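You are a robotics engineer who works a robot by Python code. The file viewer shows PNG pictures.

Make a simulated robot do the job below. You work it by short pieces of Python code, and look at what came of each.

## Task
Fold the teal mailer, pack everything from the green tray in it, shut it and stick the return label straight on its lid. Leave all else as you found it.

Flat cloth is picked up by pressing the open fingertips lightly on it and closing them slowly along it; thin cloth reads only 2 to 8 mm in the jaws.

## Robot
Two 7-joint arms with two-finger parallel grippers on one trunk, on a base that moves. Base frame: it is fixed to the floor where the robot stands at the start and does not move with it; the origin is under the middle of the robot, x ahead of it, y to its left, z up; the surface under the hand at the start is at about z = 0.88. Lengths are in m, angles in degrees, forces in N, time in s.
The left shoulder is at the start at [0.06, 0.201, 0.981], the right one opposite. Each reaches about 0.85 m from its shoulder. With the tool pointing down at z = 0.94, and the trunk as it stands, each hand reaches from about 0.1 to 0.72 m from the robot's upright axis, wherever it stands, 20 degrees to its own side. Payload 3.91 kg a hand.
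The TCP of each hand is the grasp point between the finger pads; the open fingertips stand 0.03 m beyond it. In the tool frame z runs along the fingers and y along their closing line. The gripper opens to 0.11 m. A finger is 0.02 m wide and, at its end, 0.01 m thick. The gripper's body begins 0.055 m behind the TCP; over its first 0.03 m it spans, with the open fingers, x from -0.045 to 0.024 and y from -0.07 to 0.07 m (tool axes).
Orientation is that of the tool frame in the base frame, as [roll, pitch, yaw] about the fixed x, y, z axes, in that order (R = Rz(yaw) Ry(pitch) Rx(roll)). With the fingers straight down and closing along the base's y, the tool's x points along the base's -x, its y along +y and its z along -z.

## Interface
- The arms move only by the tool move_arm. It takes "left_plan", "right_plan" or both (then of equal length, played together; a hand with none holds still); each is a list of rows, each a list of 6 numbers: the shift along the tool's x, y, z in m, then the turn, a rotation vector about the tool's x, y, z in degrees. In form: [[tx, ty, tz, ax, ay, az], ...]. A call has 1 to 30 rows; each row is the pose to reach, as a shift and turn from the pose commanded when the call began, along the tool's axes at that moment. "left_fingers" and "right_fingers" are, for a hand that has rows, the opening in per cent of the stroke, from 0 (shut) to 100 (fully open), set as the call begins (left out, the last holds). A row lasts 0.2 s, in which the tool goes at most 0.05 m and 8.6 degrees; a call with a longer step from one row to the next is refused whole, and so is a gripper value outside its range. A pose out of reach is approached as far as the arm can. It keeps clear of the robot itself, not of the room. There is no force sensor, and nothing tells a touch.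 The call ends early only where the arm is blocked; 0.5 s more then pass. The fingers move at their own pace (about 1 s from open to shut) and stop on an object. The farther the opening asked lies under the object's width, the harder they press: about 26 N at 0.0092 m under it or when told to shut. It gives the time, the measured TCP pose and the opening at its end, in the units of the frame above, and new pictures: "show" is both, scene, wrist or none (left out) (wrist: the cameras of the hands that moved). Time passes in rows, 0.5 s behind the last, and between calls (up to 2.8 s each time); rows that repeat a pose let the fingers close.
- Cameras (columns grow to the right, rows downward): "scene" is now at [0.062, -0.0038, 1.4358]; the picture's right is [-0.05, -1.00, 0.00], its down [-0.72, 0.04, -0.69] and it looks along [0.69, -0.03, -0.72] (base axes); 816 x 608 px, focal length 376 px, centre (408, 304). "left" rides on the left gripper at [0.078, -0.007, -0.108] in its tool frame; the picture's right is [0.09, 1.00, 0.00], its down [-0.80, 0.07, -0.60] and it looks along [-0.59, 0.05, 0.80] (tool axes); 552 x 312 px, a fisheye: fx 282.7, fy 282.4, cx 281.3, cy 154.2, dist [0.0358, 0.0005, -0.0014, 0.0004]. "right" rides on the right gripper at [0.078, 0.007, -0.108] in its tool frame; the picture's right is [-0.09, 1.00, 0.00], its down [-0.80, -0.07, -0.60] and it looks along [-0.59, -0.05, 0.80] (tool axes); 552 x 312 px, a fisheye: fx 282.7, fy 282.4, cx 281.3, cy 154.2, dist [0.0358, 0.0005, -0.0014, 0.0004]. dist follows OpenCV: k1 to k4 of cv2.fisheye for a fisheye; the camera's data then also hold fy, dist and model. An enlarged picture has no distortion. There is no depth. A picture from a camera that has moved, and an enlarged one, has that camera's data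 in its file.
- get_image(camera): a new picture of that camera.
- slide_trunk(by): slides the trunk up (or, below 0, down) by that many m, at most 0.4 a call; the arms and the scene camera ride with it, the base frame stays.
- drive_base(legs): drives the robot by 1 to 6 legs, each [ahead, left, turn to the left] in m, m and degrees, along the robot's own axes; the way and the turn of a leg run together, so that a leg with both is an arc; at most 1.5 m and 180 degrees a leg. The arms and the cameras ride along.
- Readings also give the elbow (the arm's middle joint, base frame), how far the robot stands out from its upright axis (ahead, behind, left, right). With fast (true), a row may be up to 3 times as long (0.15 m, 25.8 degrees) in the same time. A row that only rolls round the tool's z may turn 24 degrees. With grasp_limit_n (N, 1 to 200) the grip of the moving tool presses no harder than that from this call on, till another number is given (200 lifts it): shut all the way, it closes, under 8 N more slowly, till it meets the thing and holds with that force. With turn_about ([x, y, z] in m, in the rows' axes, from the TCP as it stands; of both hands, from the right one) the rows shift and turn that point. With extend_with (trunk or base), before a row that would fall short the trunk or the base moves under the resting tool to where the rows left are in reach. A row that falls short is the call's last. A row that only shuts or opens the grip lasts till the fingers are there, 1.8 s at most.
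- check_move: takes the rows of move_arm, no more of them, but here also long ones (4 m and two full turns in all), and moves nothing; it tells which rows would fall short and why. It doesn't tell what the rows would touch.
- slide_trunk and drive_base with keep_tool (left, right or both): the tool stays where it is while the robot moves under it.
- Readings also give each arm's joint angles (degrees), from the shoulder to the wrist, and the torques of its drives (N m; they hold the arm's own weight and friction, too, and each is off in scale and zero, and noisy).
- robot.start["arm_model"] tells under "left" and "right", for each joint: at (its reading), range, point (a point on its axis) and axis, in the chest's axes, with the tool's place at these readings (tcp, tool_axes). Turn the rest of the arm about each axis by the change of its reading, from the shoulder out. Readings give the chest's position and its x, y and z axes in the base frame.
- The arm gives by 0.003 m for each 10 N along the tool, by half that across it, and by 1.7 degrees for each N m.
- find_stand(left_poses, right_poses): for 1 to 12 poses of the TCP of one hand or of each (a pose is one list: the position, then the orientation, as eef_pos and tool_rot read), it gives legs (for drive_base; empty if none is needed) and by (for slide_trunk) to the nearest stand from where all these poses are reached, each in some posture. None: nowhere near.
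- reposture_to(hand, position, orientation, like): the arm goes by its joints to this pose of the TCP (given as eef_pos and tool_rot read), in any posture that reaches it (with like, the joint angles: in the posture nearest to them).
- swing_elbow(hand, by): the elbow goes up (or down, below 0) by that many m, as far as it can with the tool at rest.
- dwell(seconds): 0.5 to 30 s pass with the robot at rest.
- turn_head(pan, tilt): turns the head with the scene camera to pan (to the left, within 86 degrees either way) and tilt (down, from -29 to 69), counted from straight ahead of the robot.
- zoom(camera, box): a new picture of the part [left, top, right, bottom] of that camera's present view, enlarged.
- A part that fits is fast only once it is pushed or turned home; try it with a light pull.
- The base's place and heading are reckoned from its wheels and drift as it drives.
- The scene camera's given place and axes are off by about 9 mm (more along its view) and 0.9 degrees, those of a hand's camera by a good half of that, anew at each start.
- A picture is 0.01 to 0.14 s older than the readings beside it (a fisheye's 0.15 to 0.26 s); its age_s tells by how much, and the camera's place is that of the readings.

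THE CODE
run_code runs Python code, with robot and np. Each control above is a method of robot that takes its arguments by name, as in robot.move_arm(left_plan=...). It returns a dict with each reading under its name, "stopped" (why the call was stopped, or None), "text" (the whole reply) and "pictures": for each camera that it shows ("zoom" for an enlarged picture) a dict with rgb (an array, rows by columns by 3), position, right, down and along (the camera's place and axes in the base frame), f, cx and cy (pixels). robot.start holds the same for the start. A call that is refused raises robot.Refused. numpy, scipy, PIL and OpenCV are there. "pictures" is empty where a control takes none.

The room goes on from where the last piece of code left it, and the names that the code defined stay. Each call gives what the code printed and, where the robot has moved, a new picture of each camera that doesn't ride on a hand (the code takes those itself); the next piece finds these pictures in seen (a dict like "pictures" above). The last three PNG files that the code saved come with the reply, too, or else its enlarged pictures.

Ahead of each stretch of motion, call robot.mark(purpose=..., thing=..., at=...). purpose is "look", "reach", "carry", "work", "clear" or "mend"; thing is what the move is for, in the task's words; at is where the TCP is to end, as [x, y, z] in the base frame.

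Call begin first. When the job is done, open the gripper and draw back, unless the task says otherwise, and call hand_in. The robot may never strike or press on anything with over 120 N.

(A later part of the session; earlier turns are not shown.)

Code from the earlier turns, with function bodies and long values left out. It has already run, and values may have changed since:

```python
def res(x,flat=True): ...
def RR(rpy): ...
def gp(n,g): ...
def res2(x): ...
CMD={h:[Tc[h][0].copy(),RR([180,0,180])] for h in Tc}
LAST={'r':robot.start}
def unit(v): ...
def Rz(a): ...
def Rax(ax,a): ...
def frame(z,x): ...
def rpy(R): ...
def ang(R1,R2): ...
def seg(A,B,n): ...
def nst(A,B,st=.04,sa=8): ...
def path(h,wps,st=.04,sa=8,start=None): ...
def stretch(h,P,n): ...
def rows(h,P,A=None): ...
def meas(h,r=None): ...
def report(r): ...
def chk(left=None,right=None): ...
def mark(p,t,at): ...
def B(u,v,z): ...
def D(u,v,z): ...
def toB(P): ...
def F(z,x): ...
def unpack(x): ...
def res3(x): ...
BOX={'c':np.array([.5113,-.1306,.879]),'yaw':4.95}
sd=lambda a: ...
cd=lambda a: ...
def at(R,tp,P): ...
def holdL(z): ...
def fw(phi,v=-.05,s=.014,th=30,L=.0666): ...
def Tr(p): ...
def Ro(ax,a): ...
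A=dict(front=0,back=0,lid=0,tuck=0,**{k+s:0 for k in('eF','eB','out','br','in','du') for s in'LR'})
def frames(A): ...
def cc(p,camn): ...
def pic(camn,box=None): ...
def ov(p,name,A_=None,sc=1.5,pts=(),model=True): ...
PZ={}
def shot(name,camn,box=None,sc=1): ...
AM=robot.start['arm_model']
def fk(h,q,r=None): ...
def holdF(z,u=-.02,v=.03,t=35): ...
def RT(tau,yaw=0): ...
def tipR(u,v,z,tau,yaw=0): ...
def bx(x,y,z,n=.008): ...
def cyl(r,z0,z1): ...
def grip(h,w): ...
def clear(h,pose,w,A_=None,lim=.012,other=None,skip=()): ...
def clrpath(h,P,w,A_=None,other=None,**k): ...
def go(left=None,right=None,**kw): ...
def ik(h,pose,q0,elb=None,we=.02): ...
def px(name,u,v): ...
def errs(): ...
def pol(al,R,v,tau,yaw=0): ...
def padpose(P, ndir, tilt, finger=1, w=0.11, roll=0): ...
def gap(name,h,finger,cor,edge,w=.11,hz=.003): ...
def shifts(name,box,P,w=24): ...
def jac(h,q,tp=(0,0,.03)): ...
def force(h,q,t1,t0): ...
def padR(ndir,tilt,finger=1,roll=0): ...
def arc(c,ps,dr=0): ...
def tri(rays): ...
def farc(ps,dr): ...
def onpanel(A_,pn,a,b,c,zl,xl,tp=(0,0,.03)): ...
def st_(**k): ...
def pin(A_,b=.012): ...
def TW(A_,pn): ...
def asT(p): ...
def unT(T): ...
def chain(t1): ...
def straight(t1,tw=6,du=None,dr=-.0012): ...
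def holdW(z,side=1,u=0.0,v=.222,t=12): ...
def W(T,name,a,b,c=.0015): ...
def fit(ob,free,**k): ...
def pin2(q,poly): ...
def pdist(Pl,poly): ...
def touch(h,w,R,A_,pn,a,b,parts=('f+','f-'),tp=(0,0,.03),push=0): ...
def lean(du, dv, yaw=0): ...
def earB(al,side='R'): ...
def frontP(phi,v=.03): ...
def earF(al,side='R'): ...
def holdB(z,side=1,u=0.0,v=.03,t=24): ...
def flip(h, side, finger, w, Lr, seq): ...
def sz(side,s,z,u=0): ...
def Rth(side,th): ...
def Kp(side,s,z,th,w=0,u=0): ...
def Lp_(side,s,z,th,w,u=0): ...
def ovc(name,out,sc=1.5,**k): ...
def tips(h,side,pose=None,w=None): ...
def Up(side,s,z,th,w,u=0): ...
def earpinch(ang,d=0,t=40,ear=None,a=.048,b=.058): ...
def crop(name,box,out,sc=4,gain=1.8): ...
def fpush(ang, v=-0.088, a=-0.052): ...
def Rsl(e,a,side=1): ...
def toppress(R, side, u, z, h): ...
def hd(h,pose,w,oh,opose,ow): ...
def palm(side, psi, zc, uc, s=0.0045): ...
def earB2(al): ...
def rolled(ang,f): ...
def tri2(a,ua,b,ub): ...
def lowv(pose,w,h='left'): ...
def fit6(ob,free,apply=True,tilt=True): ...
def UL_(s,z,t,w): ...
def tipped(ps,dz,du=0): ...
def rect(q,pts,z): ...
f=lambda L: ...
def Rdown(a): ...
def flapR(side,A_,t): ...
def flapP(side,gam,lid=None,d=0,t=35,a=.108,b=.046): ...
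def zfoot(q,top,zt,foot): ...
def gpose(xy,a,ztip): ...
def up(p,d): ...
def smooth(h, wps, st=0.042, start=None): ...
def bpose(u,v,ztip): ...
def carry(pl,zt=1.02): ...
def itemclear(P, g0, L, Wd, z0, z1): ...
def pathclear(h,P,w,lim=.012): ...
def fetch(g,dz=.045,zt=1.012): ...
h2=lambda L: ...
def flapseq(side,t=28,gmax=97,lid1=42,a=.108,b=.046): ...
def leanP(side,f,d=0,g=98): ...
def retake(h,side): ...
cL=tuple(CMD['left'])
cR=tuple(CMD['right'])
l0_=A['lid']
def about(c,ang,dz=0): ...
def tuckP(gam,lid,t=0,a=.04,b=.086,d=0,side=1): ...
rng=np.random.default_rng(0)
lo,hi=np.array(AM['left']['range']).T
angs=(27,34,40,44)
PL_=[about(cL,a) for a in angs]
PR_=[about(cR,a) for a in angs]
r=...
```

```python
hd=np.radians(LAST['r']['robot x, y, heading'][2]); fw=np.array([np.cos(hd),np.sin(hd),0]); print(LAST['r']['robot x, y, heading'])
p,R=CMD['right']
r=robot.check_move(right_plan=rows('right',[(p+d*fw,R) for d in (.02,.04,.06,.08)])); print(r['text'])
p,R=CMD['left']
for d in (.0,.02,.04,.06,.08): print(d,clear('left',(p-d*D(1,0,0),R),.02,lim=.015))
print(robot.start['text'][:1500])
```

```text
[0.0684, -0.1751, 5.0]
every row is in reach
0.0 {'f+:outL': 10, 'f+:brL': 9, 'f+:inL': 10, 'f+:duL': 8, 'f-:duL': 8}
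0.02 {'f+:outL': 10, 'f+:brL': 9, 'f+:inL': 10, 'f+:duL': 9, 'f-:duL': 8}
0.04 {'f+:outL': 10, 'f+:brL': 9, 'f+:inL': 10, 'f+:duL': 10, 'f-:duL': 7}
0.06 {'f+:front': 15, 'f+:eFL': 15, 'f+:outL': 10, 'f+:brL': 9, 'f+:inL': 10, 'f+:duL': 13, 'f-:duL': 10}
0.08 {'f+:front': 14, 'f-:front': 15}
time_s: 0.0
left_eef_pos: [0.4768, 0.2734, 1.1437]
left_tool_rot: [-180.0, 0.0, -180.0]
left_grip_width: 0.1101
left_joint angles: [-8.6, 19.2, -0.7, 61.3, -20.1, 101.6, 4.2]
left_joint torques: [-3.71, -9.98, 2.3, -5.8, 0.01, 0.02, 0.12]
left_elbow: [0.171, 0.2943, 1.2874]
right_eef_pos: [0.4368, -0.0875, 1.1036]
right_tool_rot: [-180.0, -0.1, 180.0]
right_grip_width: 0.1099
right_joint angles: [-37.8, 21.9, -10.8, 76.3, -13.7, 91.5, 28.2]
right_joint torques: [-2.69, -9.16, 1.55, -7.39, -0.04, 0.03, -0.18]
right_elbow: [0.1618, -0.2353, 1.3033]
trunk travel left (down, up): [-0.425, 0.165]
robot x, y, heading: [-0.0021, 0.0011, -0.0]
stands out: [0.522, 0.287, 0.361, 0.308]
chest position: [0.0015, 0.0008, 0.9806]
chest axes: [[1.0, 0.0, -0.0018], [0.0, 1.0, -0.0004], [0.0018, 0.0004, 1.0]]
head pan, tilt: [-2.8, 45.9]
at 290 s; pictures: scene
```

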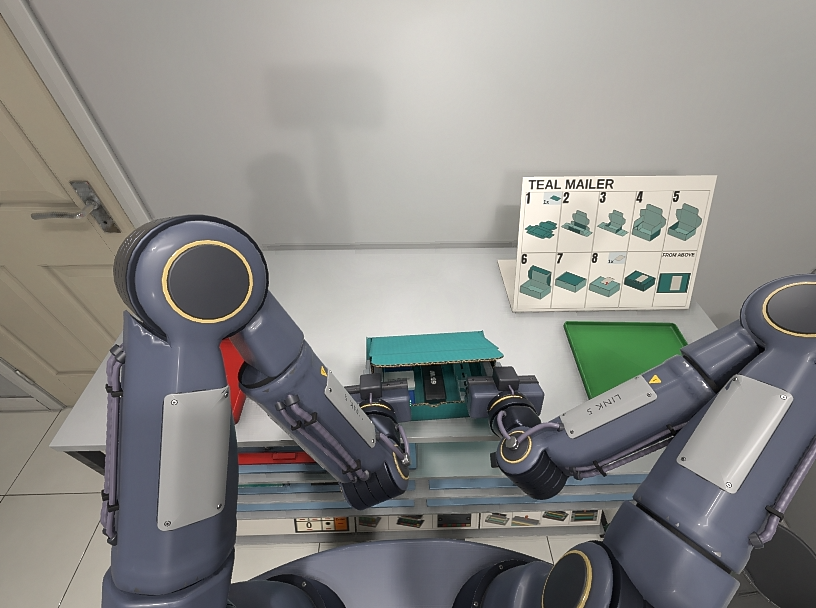

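```python
p,R=CMD['left']; P1=(p+D(0,1,0)*.002,R); P2=(P1[0]-.015*R[:,2],R)
mark('clear','left dust flap',P2[0]-.08*fw)
go(left=[P1,P1,P1,P2],lf=18)
r=robot.drive_base(legs=[[-.08,-.002,0]],keep_tool='right'); LAST['r']=r; print(r['stopped'],r['robot x, y, heading'])
print('right moved mm',np.round((meas('right')[0]-CMD['right'][0])*1000,1))
for h in CMD: CMD[h]=list(meas(h))
report(r)
shot('l1','left',sc=2); shot('r1','right',sc=2); shot('s1','scene',box=[320,240,560,420])
```

```text
left pos [ 0.464  -0.1006  0.9856] err mm [ 1.3 -0.3 -0.2] rot err [ 0.1  0.1 -0. ] w 0.0193 q [-31.7, 48.9, 15.4, 139.0, -127.0, 84.8, 159.6]
right pos [ 0.4999 -0.3065  0.9816] err mm [-1.1 -2.2  1.2] rot err [-0.4  0.6 -0.4] w 0.0024 q [34.2, 46.3, 44.7, 150.0, -163.5, 82.9, 131.4]
None [-0.0157, -0.1824, 5.1]
right moved mm [-0.6 -1.6  2.3]
left pos [ 0.3847 -0.1093  0.9867] err mm [0. 0. 0.] rot err [0. 0. 0.] w 0.0193 q [-31.8, 48.5, 15.6, 138.9, -126.7, 84.5, 159.1]
right pos [ 0.5004 -0.3059  0.9827] err mm [0. 0. 0.] rot err [0. 0. 0.] w 0.0024 q [39.2, 51.5, 51.1, 135.3, -163.0, 72.0, 120.5]
at 293 s; pictures: scene, l1.png, r1.png, s1.png
```

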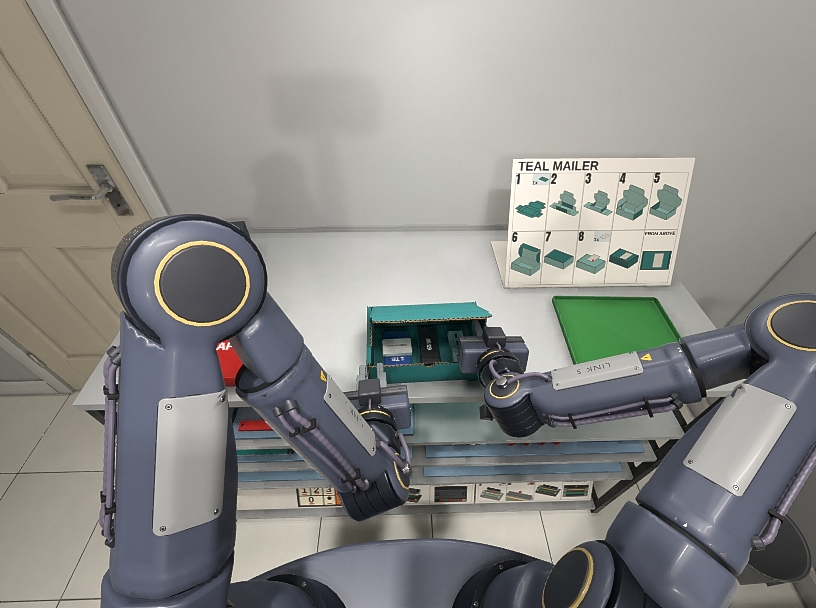

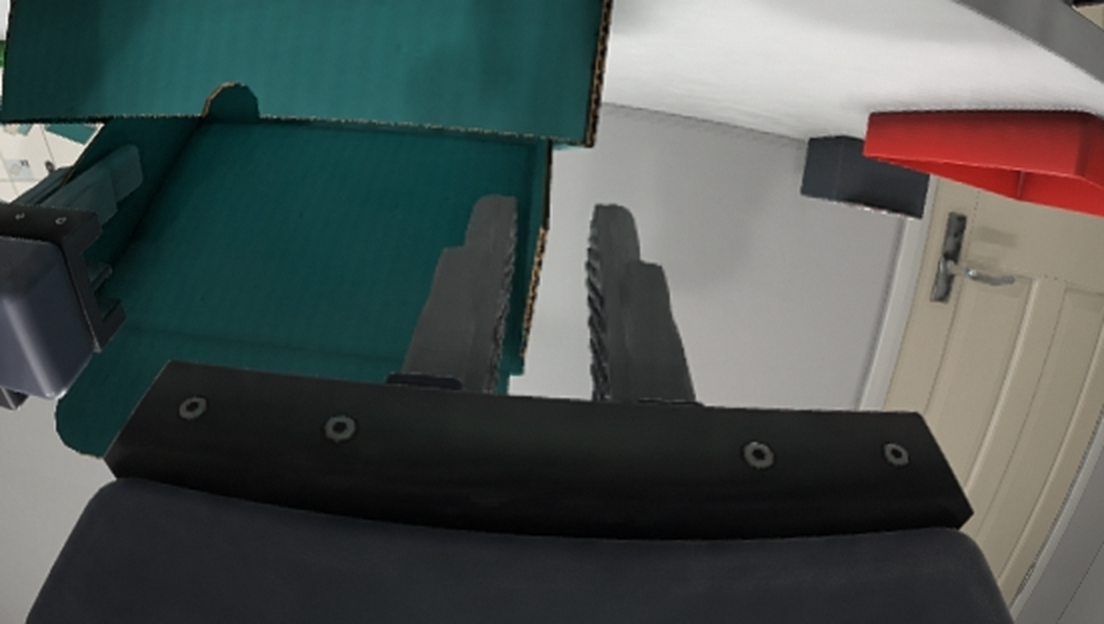

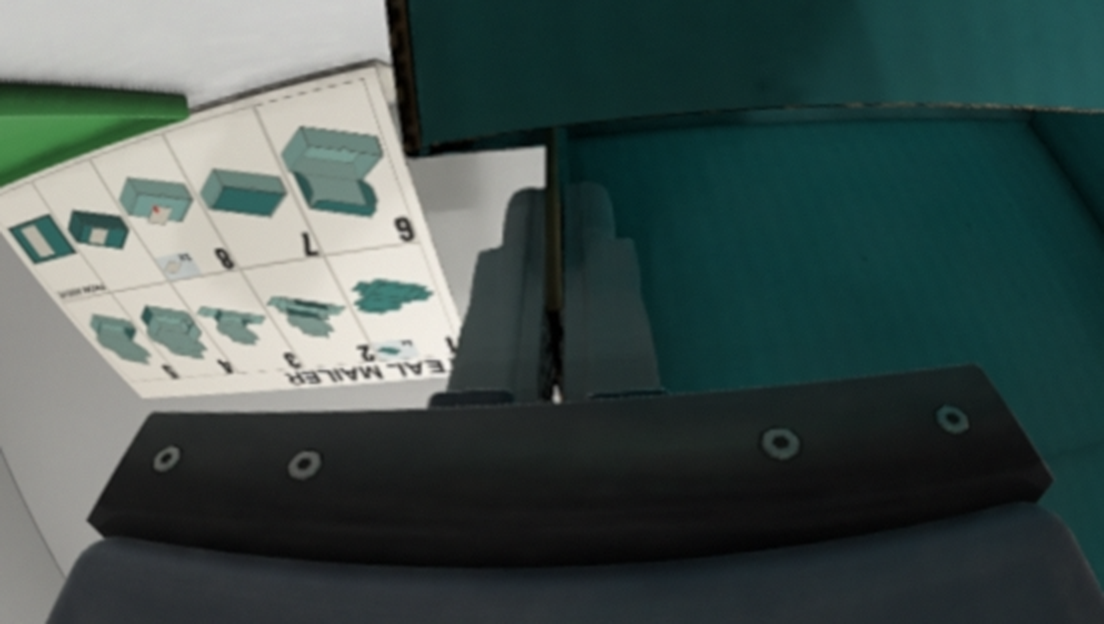

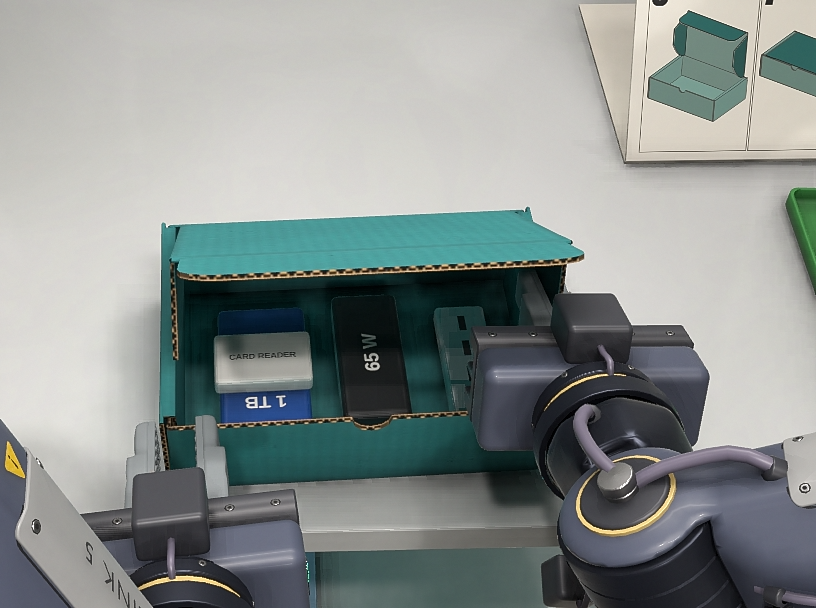

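```python
ob=[('s1','front',-.0666,.1134,162,426),('s1','lid',.144,.105,171,260,-1),('s1','lid',.144,-.105,572,243,-1),
    ('s1','tuck',.06,None,210,277.5),('s1','tuck',.06,None,550,261),('s1','lid',0,None,200,225,-1),('s1','lid',0,None,500,211.5,-1),
    ('s1','front',0,None,300,486,-1),('s1','front',0,None,500,478,-1),('s1','front',-.0666,None,300,421),('s1','front',-.0666,None,450,414),
    ('l1','front',-.0666,.1134,591,146),('l1','lid',.144,.105,522,372),('l1','front',-.0666,None,100,120),('l1','front',-.0666,None,400,126)]
fit6(ob,['lid','tuck','front'],tilt=False)
ovc('s1','o1',sc=1.5); ovc('l1','o2',sc=2.5)
```

```text
shift mm,yaw,roll [-0.3 -1.4 -1.2  0. ] {'lid': 51.1, 'tuck': -1.9, 'front': 90.8} res [ 1.3  0.5 -1.2 -0.3 -1.8  0.2  0.6 -0.6  1.1 -0.1 -1.2 -0.3  0.2  0.1 -1.9 -1.4  0.5 -0.3 -1.8 -1.1]
{'c': array([ 0.5189, -0.2002,  0.8797]), 'yaw': 5.52804904256819}
at 293 s; pictures: o1.png, o2.png
```

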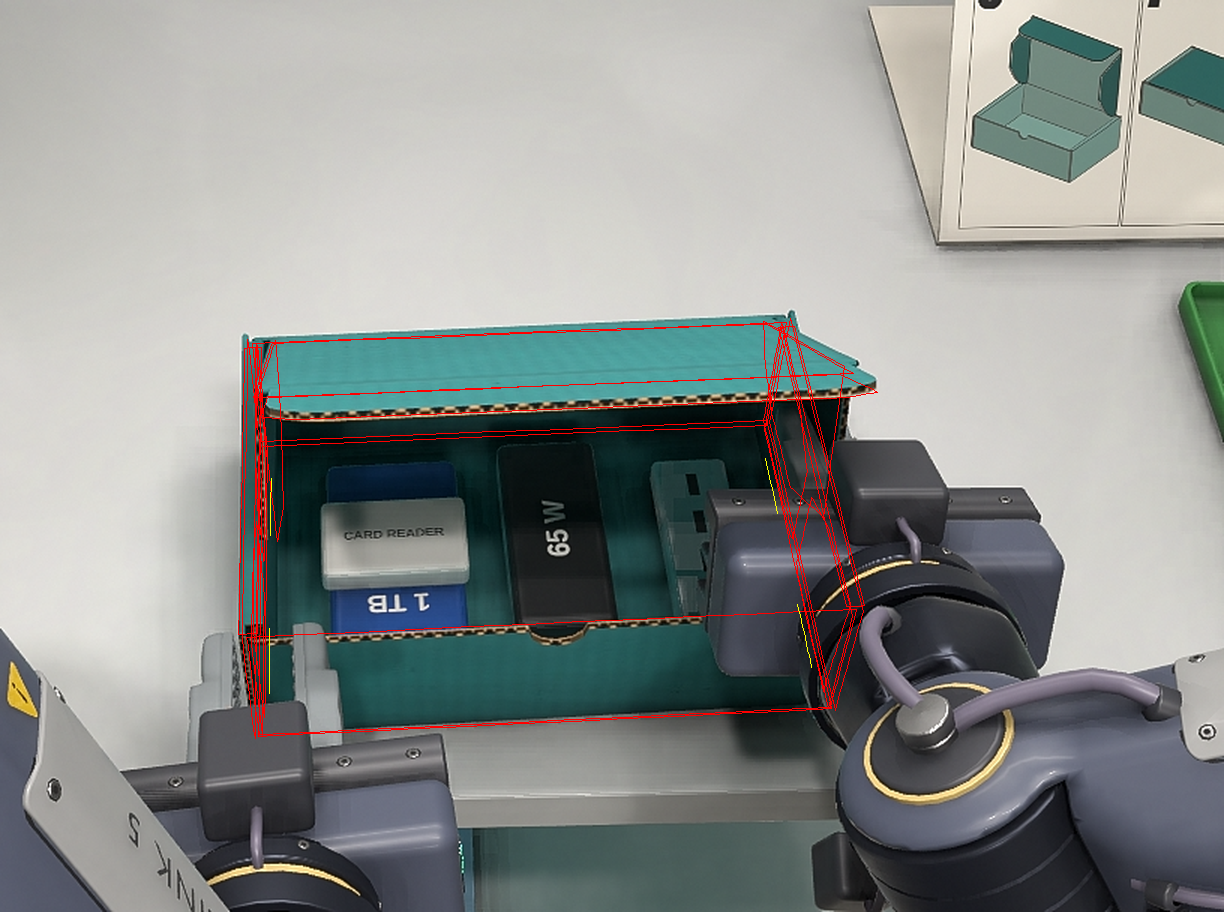

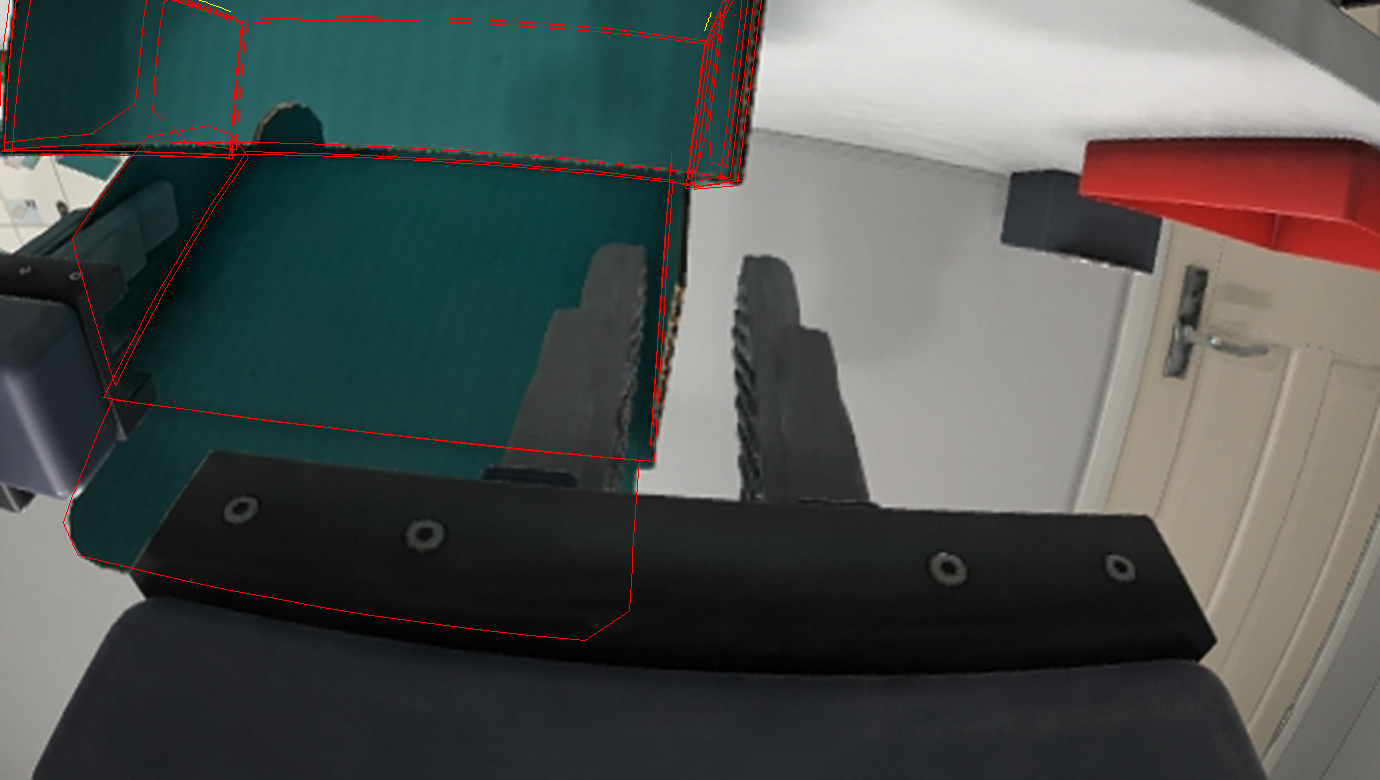

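```python
A['duL']=88; A['duR']=91
q0=np.array(LAST['r']['left_joint angles'])
Ppre=tuckP(A['tuck'],A['lid'],t=10,a=.04,b=.085,d=.045)
for elb in ([.2,.27,1.22],[.2,.22,1.27]):
    q1,e,pts=ik('left',Ppre,np.array([30,50,45,100,-130,-50,-5.]),elb=np.array(elb),we=.002)
    print(np.round(q1),e,np.round(pts[3],2))
    q=q1
    for gam,lid in((-3,51),(45,51),(88,55)):
        q,e,pts=ik('left',tuckP(gam,lid,t=10),q,elb=np.array(elb),we=.002); print('  ',gam,np.round(q),round(e,4),np.round(pts[3],2))
    for s in np.linspace(0,1,11):
        p,R,pts=fk('left',q0+(q1-q0)*s)
        print(round(s,1),np.round(toB(p[None])[0],3),np.round(Rz(-BOX['yaw'])@R[:,2],2),'wr',np.round(pts[5],2),clear('left',(p,R),.035,lim=.025,other=('right',tuple(CMD['right']),.003)))
```

```text
[  38.   54.   37.   93. -135.  -74.    3.] 9.860517868097493e-08 [0.22 0.27 1.21]
   -3 [  36.   56.   40.   96. -134.  -67.    3.] 0.0 [0.24 0.26 1.21]
   45 [  36.   56.   41.   96. -142.  -64.  -40.] 0.0 [0.24 0.26 1.21]
   88 [  36.   56.   40.   97. -145.  -57.  -87.] 0.0 [0.24 0.26 1.2 ]
0.0 [-0.126  0.104  0.107] [ 0.93  0.04 -0.35] wr [ 0.19 -0.14  1.06] {}
0.1 [-0.117  0.088  0.062] [ 0.82 -0.03 -0.57] wr [ 0.23 -0.13  1.06] {'f+:front': 9, 'f+:eFL': 10, 'f+:outL': 10, 'f+:brL': 19, 'f+:inL': 14, 'f-:front': 12}
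0.2 [-0.112  0.068  0.029] [ 0.68 -0.14 -0.72] wr [ 0.26 -0.13  1.06] {'f+:base': 11, 'f+:front': 1, 'f+:eFL': 23, 'f+:outL': 25, 'f+:inL': 22, 'f+:table': 2, 'f-:base': 18, 'f-:front': 14, 'f-:table': -2}
0.3 [-0.108  0.047  0.011] [ 0.52 -0.29 -0.8 ] wr [ 0.29 -0.12  1.06] {'f+:base': 2, 'f+:front': 0, 'f+:table': -18, 'f-:base': 21, 'f-:front': 20, 'f-:table': -19, 'body:front': 15, 'body:eFL': 18, 'body:outL': 18, 'body:brL': 19, 'body:inL': 19}
0.4 [-0.102  0.028  0.009] [ 0.38 -0.46 -0.81] wr [ 0.33 -0.1   1.05] {'f+:base': 0, 'f+:front': 0, 'f+:table': -23, 'f-:base': 23, 'f-:front': 23, 'f-:table': -20, 'body:front': 0, 'body:eFL': 10, 'body:outL': 12, 'body:brL': 10, 'body:inL': 9, 'body:duL': 21}
0.5 [-0.093  0.017  0.021] [ 0.25 -0.63 -0.74] wr [ 0.36 -0.07  1.05] {'f+:base': 0, 'f+:front': 0, 'f+:table': -12, 'f-:base': 22, 'f-:front': 20, 'f-:table': -6, 'body:front': 0, 'body:eFL': 0, 'body:outL': 0, 'body:brL': 1, 'body:inL': 0, 'body:duL': 5}
0.6 [-0.081  0.016  0.043] [ 0.15 -0.77 -0.61] wr [ 0.39 -0.04  1.05] {'f+:base': 12, 'f+:front': 0, 'f+:brL': 23, 'f+:inL': 22, 'f+:table': 15, 'f-:front': 15, 'f-:table': 19, 'body:front': 0, 'body:lid': 17, 'body:eFL': 1, 'body:outL': 0, 'body:brL': 0, 'body:inL': 0, 'body:duL': 0, 'wrist:duL': 18}
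0.7 [-0.069  0.029  0.074] [ 0.07 -0.89 -0.45] wr [0.42 0.   1.05] {'f+:front': 21, 'f+:duL': 6, 'f-:front': 9, 'body:front': 9, 'body:lid': 0, 'body:tuck': 11, 'body:eFL': 16, 'body:outL': 12, 'body:brL': 10, 'body:inL': 11, 'body:duL': 0, 'cam:table': 22}
0.8 [-0.058  0.058  0.11 ] [-0.   -0.97 -0.26] wr [0.44 0.05 1.04] {'f+:lid': 6, 'f+:tuck': 18, 'f+:duL': 0, 'f-:front': 19, 'f-:duL': 23, 'body:lid': 0, 'body:tuck': 0, 'body:outL': 25, 'body:brL': 24, 'body:duL': 0}
0.9 [-0.053  0.102  0.145] [-0.06 -1.   -0.07] wr [0.45 0.1  1.04] {'f+:lid': 0, 'f+:tuck': 0, 'f+:duL': 0, 'f-:duL': 20}
1.0 [-0.055  0.159  0.178] [-0.13 -0.98  0.12] wr [0.46 0.16 1.03] {}
[  26.   49.   18.   93. -123.  -84.   -5.] 1.695057522157081e-07 [0.24 0.22 1.25]
   -3 [  24.   50.   23.   96. -121.  -76.   -4.] 0.0 [0.25 0.22 1.25]
   45 [  24.   50.   23.   96. -129.  -73.  -49.] 0.0 [0.25 0.22 1.25]
   88 [  24.   50.   22.   97. -131.  -65.  -97.] 0.0 [0.25 0.22 1.25]
0.0 [-0.126  0.104  0.107] [ 0.93  0.04 -0.35] wr [ 0.19 -0.14  1.06] {}
0.1 [-0.116  0.095  0.06 ] [ 0.82 -0.   -0.58] wr [ 0.23 -0.13  1.06] {'f+:front': 9, 'f+:eFL': 10, 'f+:outL': 9, 'f+:brL': 20, 'f+:inL': 14, 'f-:front': 11}
0.2 [-0.111  0.08   0.025] [ 0.67 -0.1  -0.74] wr [ 0.26 -0.12  1.06] {'f+:base': 9, 'f+:front': 0, 'f+:eFL': 11, 'f+:outL': 14, 'f+:inL': 11, 'f+:table': -1, 'f-:base': 15, 'f-:front': 13, 'f-:table': -7}
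0.3 [-0.108  0.064  0.005] [ 0.51 -0.23 -0.83] wr [ 0.3  -0.11  1.05] {'f+:base': 4, 'f+:front': 3, 'f+:table': -24, 'f-:base': 24, 'f-:front': 24, 'f-:table': -27, 'body:front': 14, 'body:eFL': 15, 'body:outL': 14, 'body:brL': 17, 'body:inL': 18}
0.4 [-0.103  0.048 -0.001] [ 0.36 -0.4  -0.85] wr [ 0.33 -0.09  1.05] {'f+:base': 1, 'f+:front': 0, 'f+:table': -32, 'f-:table': -28, 'body:front': 0, 'body:eFL': 3, 'body:outL': 1, 'body:brL': 1, 'body:inL': 2, 'body:duL': 21}
0.5 [-0.095  0.036  0.008] [ 0.23 -0.57 -0.79] wr [ 0.36 -0.06  1.05] {'f+:base': 0, 'f+:front': 0, 'f+:eFL': 15, 'f+:outL': 17, 'f+:brL': 20, 'f+:inL': 16, 'f+:table': -24, 'f-:base': 25, 'f-:front': 24, 'f-:table': -19, 'body:front': 0, 'body:eFL': 0, 'body:outL': 0, 'body:brL': 0, 'body:inL': 0, 'body:duL': 0}
0.6 [-0.084  0.034  0.03 ] [ 0.12 -0.73 -0.67] wr [ 0.39 -0.03  1.05] {'f+:base': 0, 'f+:front': 0, 'f+:eFL': 10, 'f+:outL': 14, 'f+:brL': 9, 'f+:inL': 7, 'f+:duL': 24, 'f+:table': 0, 'f-:base': 24, 'f-:front': 18, 'f-:table': 4, 'body:front': 0, 'body:eFL': 0, 'body:outL': 0, 'body:brL': 0, 'body:inL': 0, 'body:duL': 0, 'wrist:duL': 21}
0.7 [-0.072  0.043  0.062] [ 0.05 -0.86 -0.5 ] wr [0.42 0.01 1.04] {'f+:front': 17, 'f+:eFL': 20, 'f+:outL': 17, 'f+:brL': 13, 'f+:inL': 13, 'f+:duL': 0, 'f-:front': 12, 'body:front': 2, 'body:lid': 5, 'body:tuck': 20, 'body:eFL': 7, 'body:outL': 5, 'body:brL': 0, 'body:inL': 2, 'body:duL': 0, 'cam:table': 18}
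0.8 [-0.061  0.067  0.099] [-0.02 -0.95 -0.3 ] wr [0.44 0.06 1.04] {'f+:lid': 16, 'f+:duL': 0, 'f-:front': 9, 'f-:brL': 24, 'f-:duL': 23, 'body:lid': 4, 'body:tuck': 9, 'body:outL': 21, 'body:brL': 21, 'body:duL': 2, 'cam:table': 23}
0.9 [-0.054  0.106  0.139] [-0.07 -0.99 -0.09] wr [0.45 0.1  1.04] {'f+:lid': 0, 'f+:tuck': 0, 'f+:duL': 0, 'f-:duL': 20}
1.0 [-0.055  0.159  0.178] [-0.13 -0.98  0.12] wr [0.46 0.16 1.03] {}
at 293 s; pictures: none, as the robot has not moved
```

```python
def tuckP(gam,lid,t=10,a=.04,b=.085,d=0,cs=1):
    T=TW(st_(tuck=gam,lid=lid),'tuck'); e,vv=T[:3,0],T[:3,1]
    R=frame(-vv*np.cos(np.radians(t))+e*np.sin(np.radians(t)),cs*e)
    return ((T@np.array([a,b,0,1]))[:3]-(.03+d)*R[:,2],R)
def track(h,P,q=None,pr=True):
    q=np.array(LAST['r'][h+'_joint angles']) if q is None else q
    for i,p_ in enumerate(P):
        q,e,pts=ik(h,p_,q)
        if pr and (i%3==0 or i==len(P)-1): print(i,np.round(q),round(e,4),'elb',np.round(pts[3],2))
    return q
Ppre=tuckP(A['tuck'],A['lid'],d=.045,cs=1)
W1=(B(-.135,.16,.15),F((.85,-.5,-.15),(-.45,-.7,-.4)))
W1b=(B(-.135,.16,.15),F((.85,-.5,-.15),(0,-1,-.8)))
W2=(B(-.10,.19,.185),F((.3,-.95,-.05),(-1,-.3,.1)))
P=smooth('left',[W1b,W2,Ppre]); print(len(P))
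print(pathclear('left',P,.035,lim=.03))
q=track('left',P)
fold=[tuckP(A['tuck'],A['lid'],d=0)]+[tuckP(g,A['lid']) for g in np.arange(5,90,8)]
track('left',fold,q)
r=chk(P+fold)
```

```text
21
{}
0 [ -27.   45.   16.  142. -135.   82.  165.] 0.0 elb [0.24 0.02 1.34]
3 [  10.   42.   37.  151. -164.   80.  168.] 0.0 elb [0.24 0.17 1.3 ]
6 [  66.   93.   89.  150. -155.   61.  107.] 0.0 elb [0.14 0.32 0.96]
9 [  78.   83.   92.  141. -122.   28.   99.] 0.0 elb [0.07 0.35 1.  ]
12 [ 77.  93. 100. 127. -69.  36.  59.] 0.0 elb [0.08 0.33 0.95]
15 [ 69. 100. 103. 114. -50.  52.  56.] 0.0 elb [0.12 0.31 0.92]
18 [ 61. 102. 102. 100. -38.  62.  60.] 0.0 elb [0.17 0.29 0.92]
20 [ 56. 103. 101.  93. -33.  68.  63.] 0.0 elb [0.19 0.27 0.92]
0 [ 53. 104. 100.  96. -35.  61.  64.] 0.0 elb [0.21 0.26 0.92]
3 [ 52. 107. 102.  96. -41.  66.  46.] 0.0 elb [0.21 0.25 0.9 ]
6 [ 51. 109. 105.  96. -48.  70.  25.] 0.0 elb [0.21 0.24 0.89]
9 [ 51. 111. 108.  96. -54.  73.   5.] 0.0 elb [0.21 0.23 0.88]
11 [ 50. 112. 109.  96. -59.  74.  -9.] 0.0 elb [0.21 0.22 0.88]
left hand would fall short: row 5, 6, 7, 8, 9, 10, 11, 12, 13, 14, 15 (row 5: joint 4, 5, 7 at its end (1 is at the shoulder); short by 0.009 m and 8.0 degrees; another posture of the arm reaches the last pose; with extend_with the robot looks for a place from which the rows are in reach)
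at 293 s; pictures: scene
```

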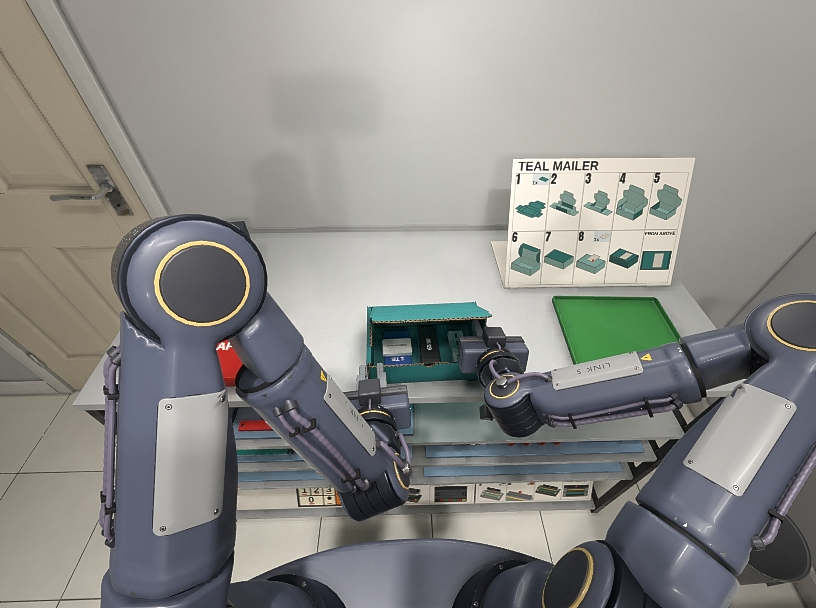

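```python
def wp(wr,z,x):
    R=F(z,x); return (np.array(wr)+R[:,2]*.215,R)
print(np.linalg.norm(fk('left',np.array(LAST['r']['left_joint angles']))[2][5]-CMD['left'][0]))
cands={}
cands['a']=[wp((.235,-.04,1.10),(.95,.12,-.25),(0,-.4,-1)),wp((.35,.10,1.12),(.8,-.5,-.25),(-.5,-1,-.3)),wp((.44,.18,1.08),(.2,-.95,-.08),(-1,-.2,.35)),Ppre]
for k,w in cands.items():
    P=smooth('left',w); print(k,len(P),pathclear('left',P,.035,lim=.04))
    q=track('left',P)
    r=chk(P+fold)
```

```text
0.20655693842144404
a 22 {'f-:outL': 38, 'f-:brL': 37, 'f-:inL': 39, 'f-:duL': 28, 'f+:lid': 30, 'f+:duL': 29, 'f+:tuck': 32, 'f-:lid': 36, 'f-:tuck': 32}
0 [ -26.   43.   14.  140. -132.   82.  163.] 0.0 elb [0.24 0.03 1.35]
3 [   0.   28.   21.  138. -150.   65.  172.] 0.0 elb [0.18 0.14 1.36]
6 [  40.   34.   55.  131. -161.   44.  172.] 0.0 elb [0.16 0.25 1.3 ]
9 [  55.   46.   69.  121. -163.   21.  172.] 0.0 elb [0.14 0.31 1.23]
12 [  58.   53.   70.  111. -158.   -7.  172.] 0.0 elb [0.15 0.32 1.19]
15 [  53.   53.   60.  101. -148.  -35.  172.] 0.0 elb [0.17 0.31 1.2 ]
18 [  39.   49.   38.   94. -133.  -63.  172.] 0.0 elb [0.21 0.27 1.23]
21 [  18.   48.    7.   93. -117.  -89.  172.] 0.0 elb [0.25 0.2  1.27]
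every row is in reach
at 293 s; pictures: scene
```

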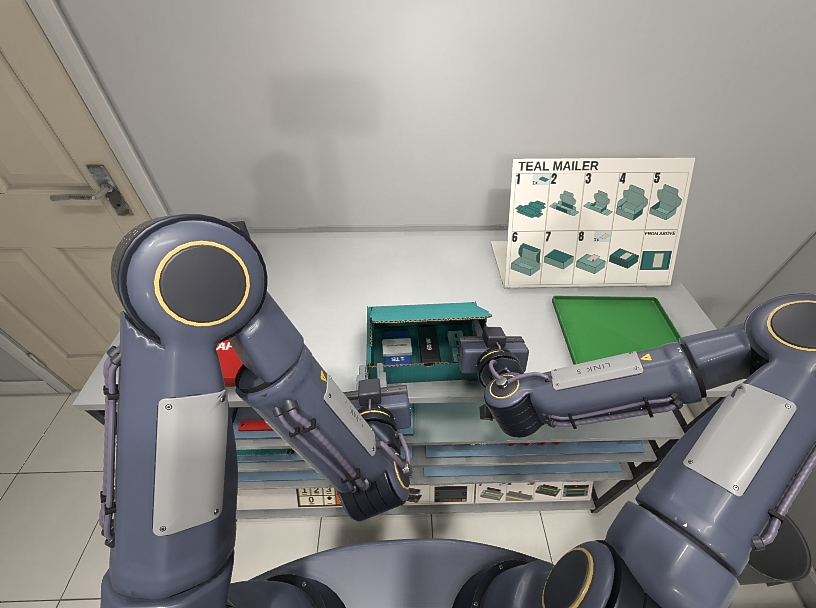

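```python
Ppre=tuckP(A['tuck'],A['lid'],d=.045,cs=-1)
fold=[tuckP(A['tuck'],A['lid'],d=0,cs=-1)]+[tuckP(g,A['lid'],cs=-1) for g in (20,45,70,90)]+[tuckP(88,58,cs=-1)]
for k,w in {'b':[wp((.235,-.04,1.12),(.93,.12,-.35),(0,.2,-1)),wp((.35,.10,1.16),(.75,-.5,-.42),(.2,.3,-1)),wp((.44,.18,1.10),(.15,-.95,-.15),(.6,.1,-.8)),Ppre],
            'c':[wp((.235,-.04,1.10),(.95,.12,-.25),(0,.2,-1)),wp((.35,.10,1.12),(.8,-.5,-.25),(.2,.3,-1)),wp((.44,.18,1.08),(.2,-.95,-.08),(.6,.1,-.8)),Ppre],
            'd':[wp((.24,-.04,1.16),(.8,.12,-.55),(0,.5,-1)),wp((.38,.10,1.22),(.5,-.45,-.72),(.5,1,-.3)),wp((.46,.17,1.14),(.05,-.93,-.35),(.8,.2,-.6)),Ppre]}.items():
    P=smooth('left',w); cands[k]=P; print(k,len(P),pathclear('left',P,.035,lim=.03))
    q=track('left',P); track('left',fold,q)
    r=chk(P+fold)
```

```text
b 20 {'f-:duL': 30}
0 [ -28.   41.   13.  140. -130.   79.  152.] 0.0 elb [0.23 0.03 1.36]
3 [ -13.   22.    3.  138. -154.   52.  134.] 0.0 elb [0.15 0.11 1.39]
6 [  45.   30.   56.  127. -164.   28.  101.] 0.0 elb [0.13 0.25 1.31]
9 [  57.   43.   68.  116. -164.    3.   75.] 0.0 elb [0.13 0.3  1.25]
12 [  59.   52.   69.  107. -164.  -21.   56.] 0.0 elb [0.14 0.32 1.2 ]
15 [  55.   59.   67.   98. -164.  -43.   41.] 0.0 elb [0.17 0.32 1.16]
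18 [  53.   69.   67.   94. -164.  -60.   27.] 0.0 elb [0.19 0.32 1.11]
19 [  53.   71.   67.   93. -164.  -62.   24.] 0.0 elb [0.2  0.32 1.1 ]
0 [  49.   72.   67.   96. -163.  -55.   24.] 0.0 elb [0.22 0.31 1.09]
3 [  45.   65.   58.   96. -164.  -55.  -49.] 0.0 elb [0.22 0.3  1.14]
5 [  45.   65.   55.   98. -164.  -50.  -76.] 0.0 elb [0.22 0.3  1.14]
every row is in reach
c 19 {'f-:duL': 28}
0 [ -28.   43.   12.  140. -131.   81.  153.] 0.0 elb [0.23 0.03 1.35]
3 [ -14.   27.    0.  138. -161.   62.  141.] 0.0 elb [0.17 0.11 1.38]
6 [  57.   55.   74.  127. -164.   39.   77.] 0.0 elb [0.16 0.32 1.18]
9 [  61.   60.   75.  115. -164.    6.   60.] 0.0 elb [0.14 0.34 1.15]
12 [  60.   62.   72.  105. -164.  -23.   47.] 0.0 elb [0.15 0.33 1.14]
15 [  55.   66.   68.   96. -164.  -47.   35.] 0.0 elb [0.18 0.33 1.12]
18 [  53.   71.   67.   93. -164.  -62.   24.] 0.0 elb [0.2  0.32 1.1 ]
0 [  49.   72.   67.   96. -163.  -55.   24.] 0.0 elb [0.22 0.31 1.09]
3 [  45.   65.   58.   96. -164.  -55.  -49.] 0.0 elb [0.22 0.3  1.14]
5 [  45.   65.   55.   98. -164.  -50.  -76.] 0.0 elb [0.22 0.3  1.14]
every row is in reach
d 25 {}
0 [ -29.   41.   14.  140. -127.   76.  148.] 0.0 elb [0.22 0.03 1.36]
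3 [ -22.   22.    7.  139. -126.   52.  113.] 0.0 elb [0.14 0.1  1.39]
6 [ -16.   14.    1.  135. -135.   31.   89.] 0.0 elb [0.1  0.12 1.4 ]
9 [  -8.   13.   -0.  128. -152.   11.   78.] 0.0 elb [0.09 0.13 1.39]
12 [  17.   16.   22.  118. -161.   -8.   63.] 0.0 elb [0.11 0.17 1.38]
15 [  30.   24.   34.  106. -160.  -28.   42.] 0.0 elb [0.13 0.21 1.35]
18 [  39.   37.   43.   97. -155.  -46.   27.] 0.0 elb [0.17 0.25 1.29]
21 [  43.   50.   49.   92. -152.  -60.   18.] 0.0 elb [0.2  0.28 1.23]
24 [  47.   61.   52.   93. -148.  -67.   12.] 0.0 elb [0.21 0.3  1.16]
0 [  43.   62.   53.   96. -146.  -60.   10.] 0.0 elb [0.23 0.29 1.16]
3 [  45.   65.   58.   96. -164.  -55.  -49.] 0.0 elb [0.22 0.3  1.14]
5 [  45.   65.   55.   98. -164.  -50.  -76.] 0.0 elb [0.22 0.3  1.14]
every row is in reach
at 293 s; pictures: scene
```

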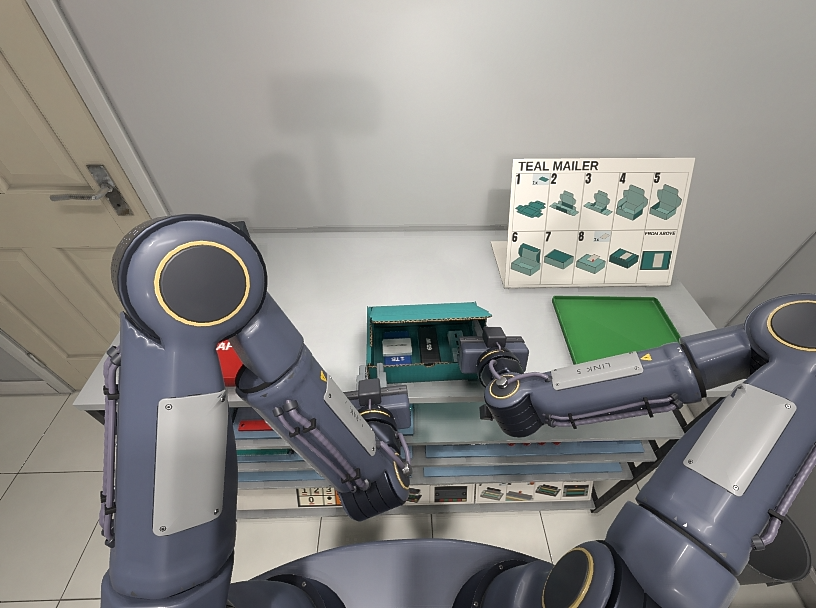

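```python
mark('reach','tuck flap of the mailer',Ppre[0])
go(left=cands['d'],lf=28)
errs()
shot('l1','left',sc=2); ovc('l1','o2',sc=2.5); shot('s1','scene',box=[300,240,540,420])
```

```text
left pos [ 0.4496 -0.0477  1.0567] err mm [ 0.5 -0.3 -1.2] rot err [-0.1 -0.3 -0.1] w 0.0303 q [37.0, 53.2, 35.0, 93.4, -133.6, -75.2, 1.2]
right pos [ 0.5003 -0.3056  0.9832] err mm [-0.1  0.3  0.5] rot err [-0.1  0.1  0.1] w 0.0024 q [39.2, 51.3, 51.2, 135.4, -162.6, 72.0, 120.5]
left cam err [ 1.5  0.2 -0.5] torq [-5.31, -15.21, 5.91, -2.1, 0.79, -0.76, 0.09]
right cam err [-0.3  0.2  0.5] torq [-3.51, -11.98, 4.62, -1.74, -0.97, 0.31, -0.17]
at 298 s; pictures: scene, l1.png, o2.png, s1.png
```

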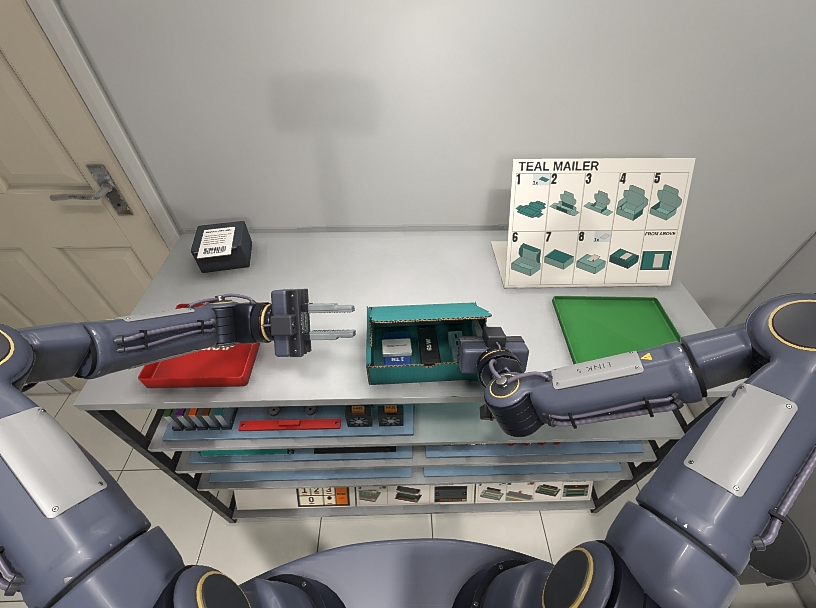

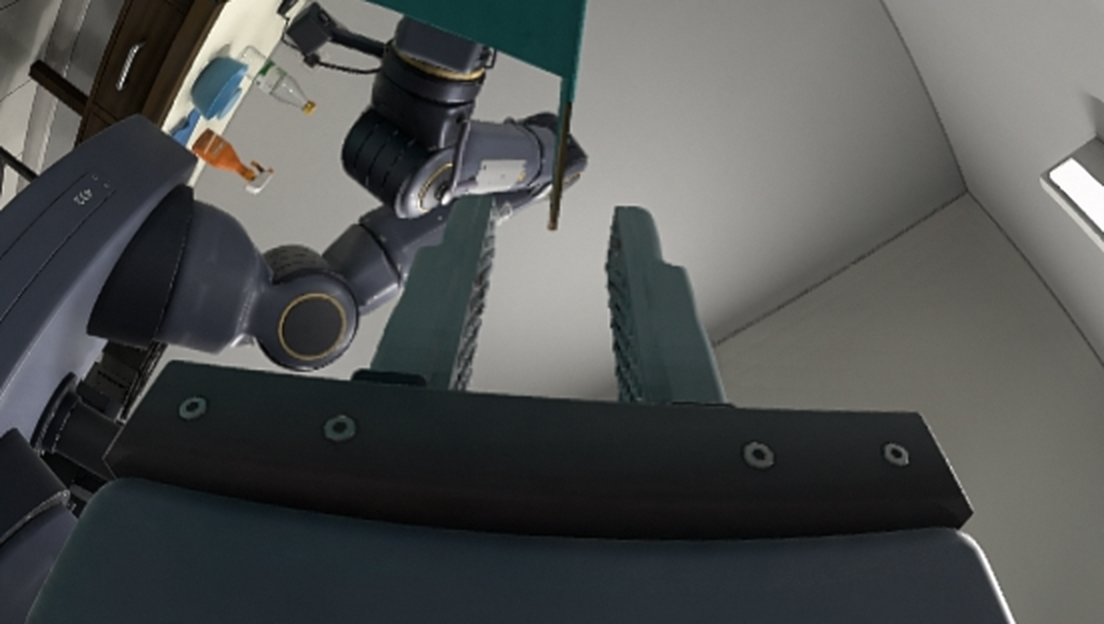

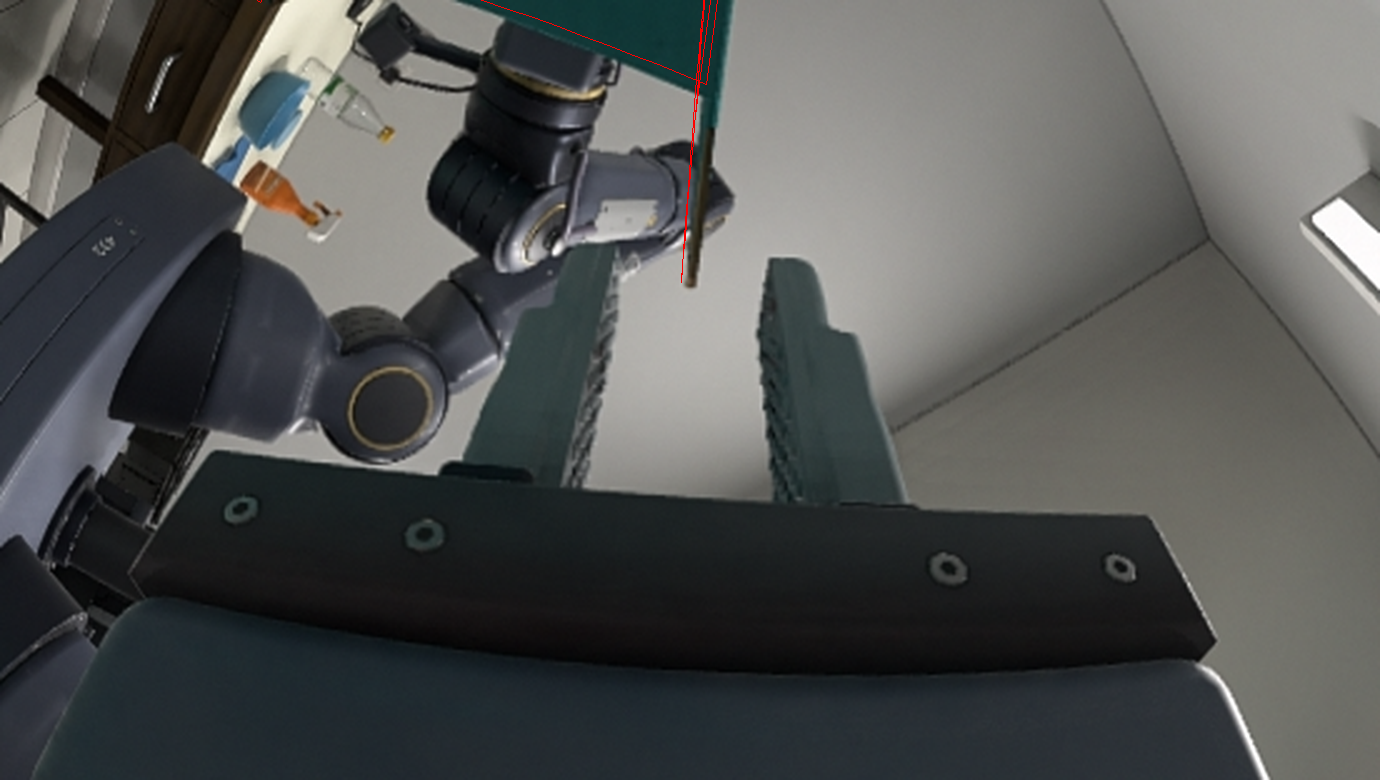

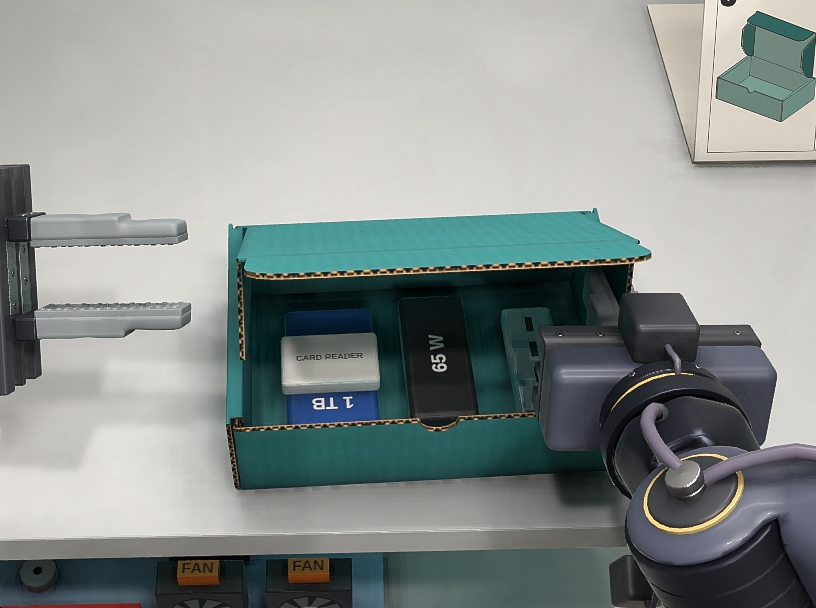

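```python
shot('lz','left',box=[200,0,380,130]); ovc('lz','o2',sc=2)
a=PZ['lz']['rgb']; print(a.shape); crop('lz',(0,0,a.shape[1],a.shape[0]),'lzb',sc=2,gain=1.8)
shot('sz','scene',box=[345,290,425,350],sc=1)
```

```text
(552, 552, 3)
at 298 s; pictures: o2.png, lzb.png, sz.png
```

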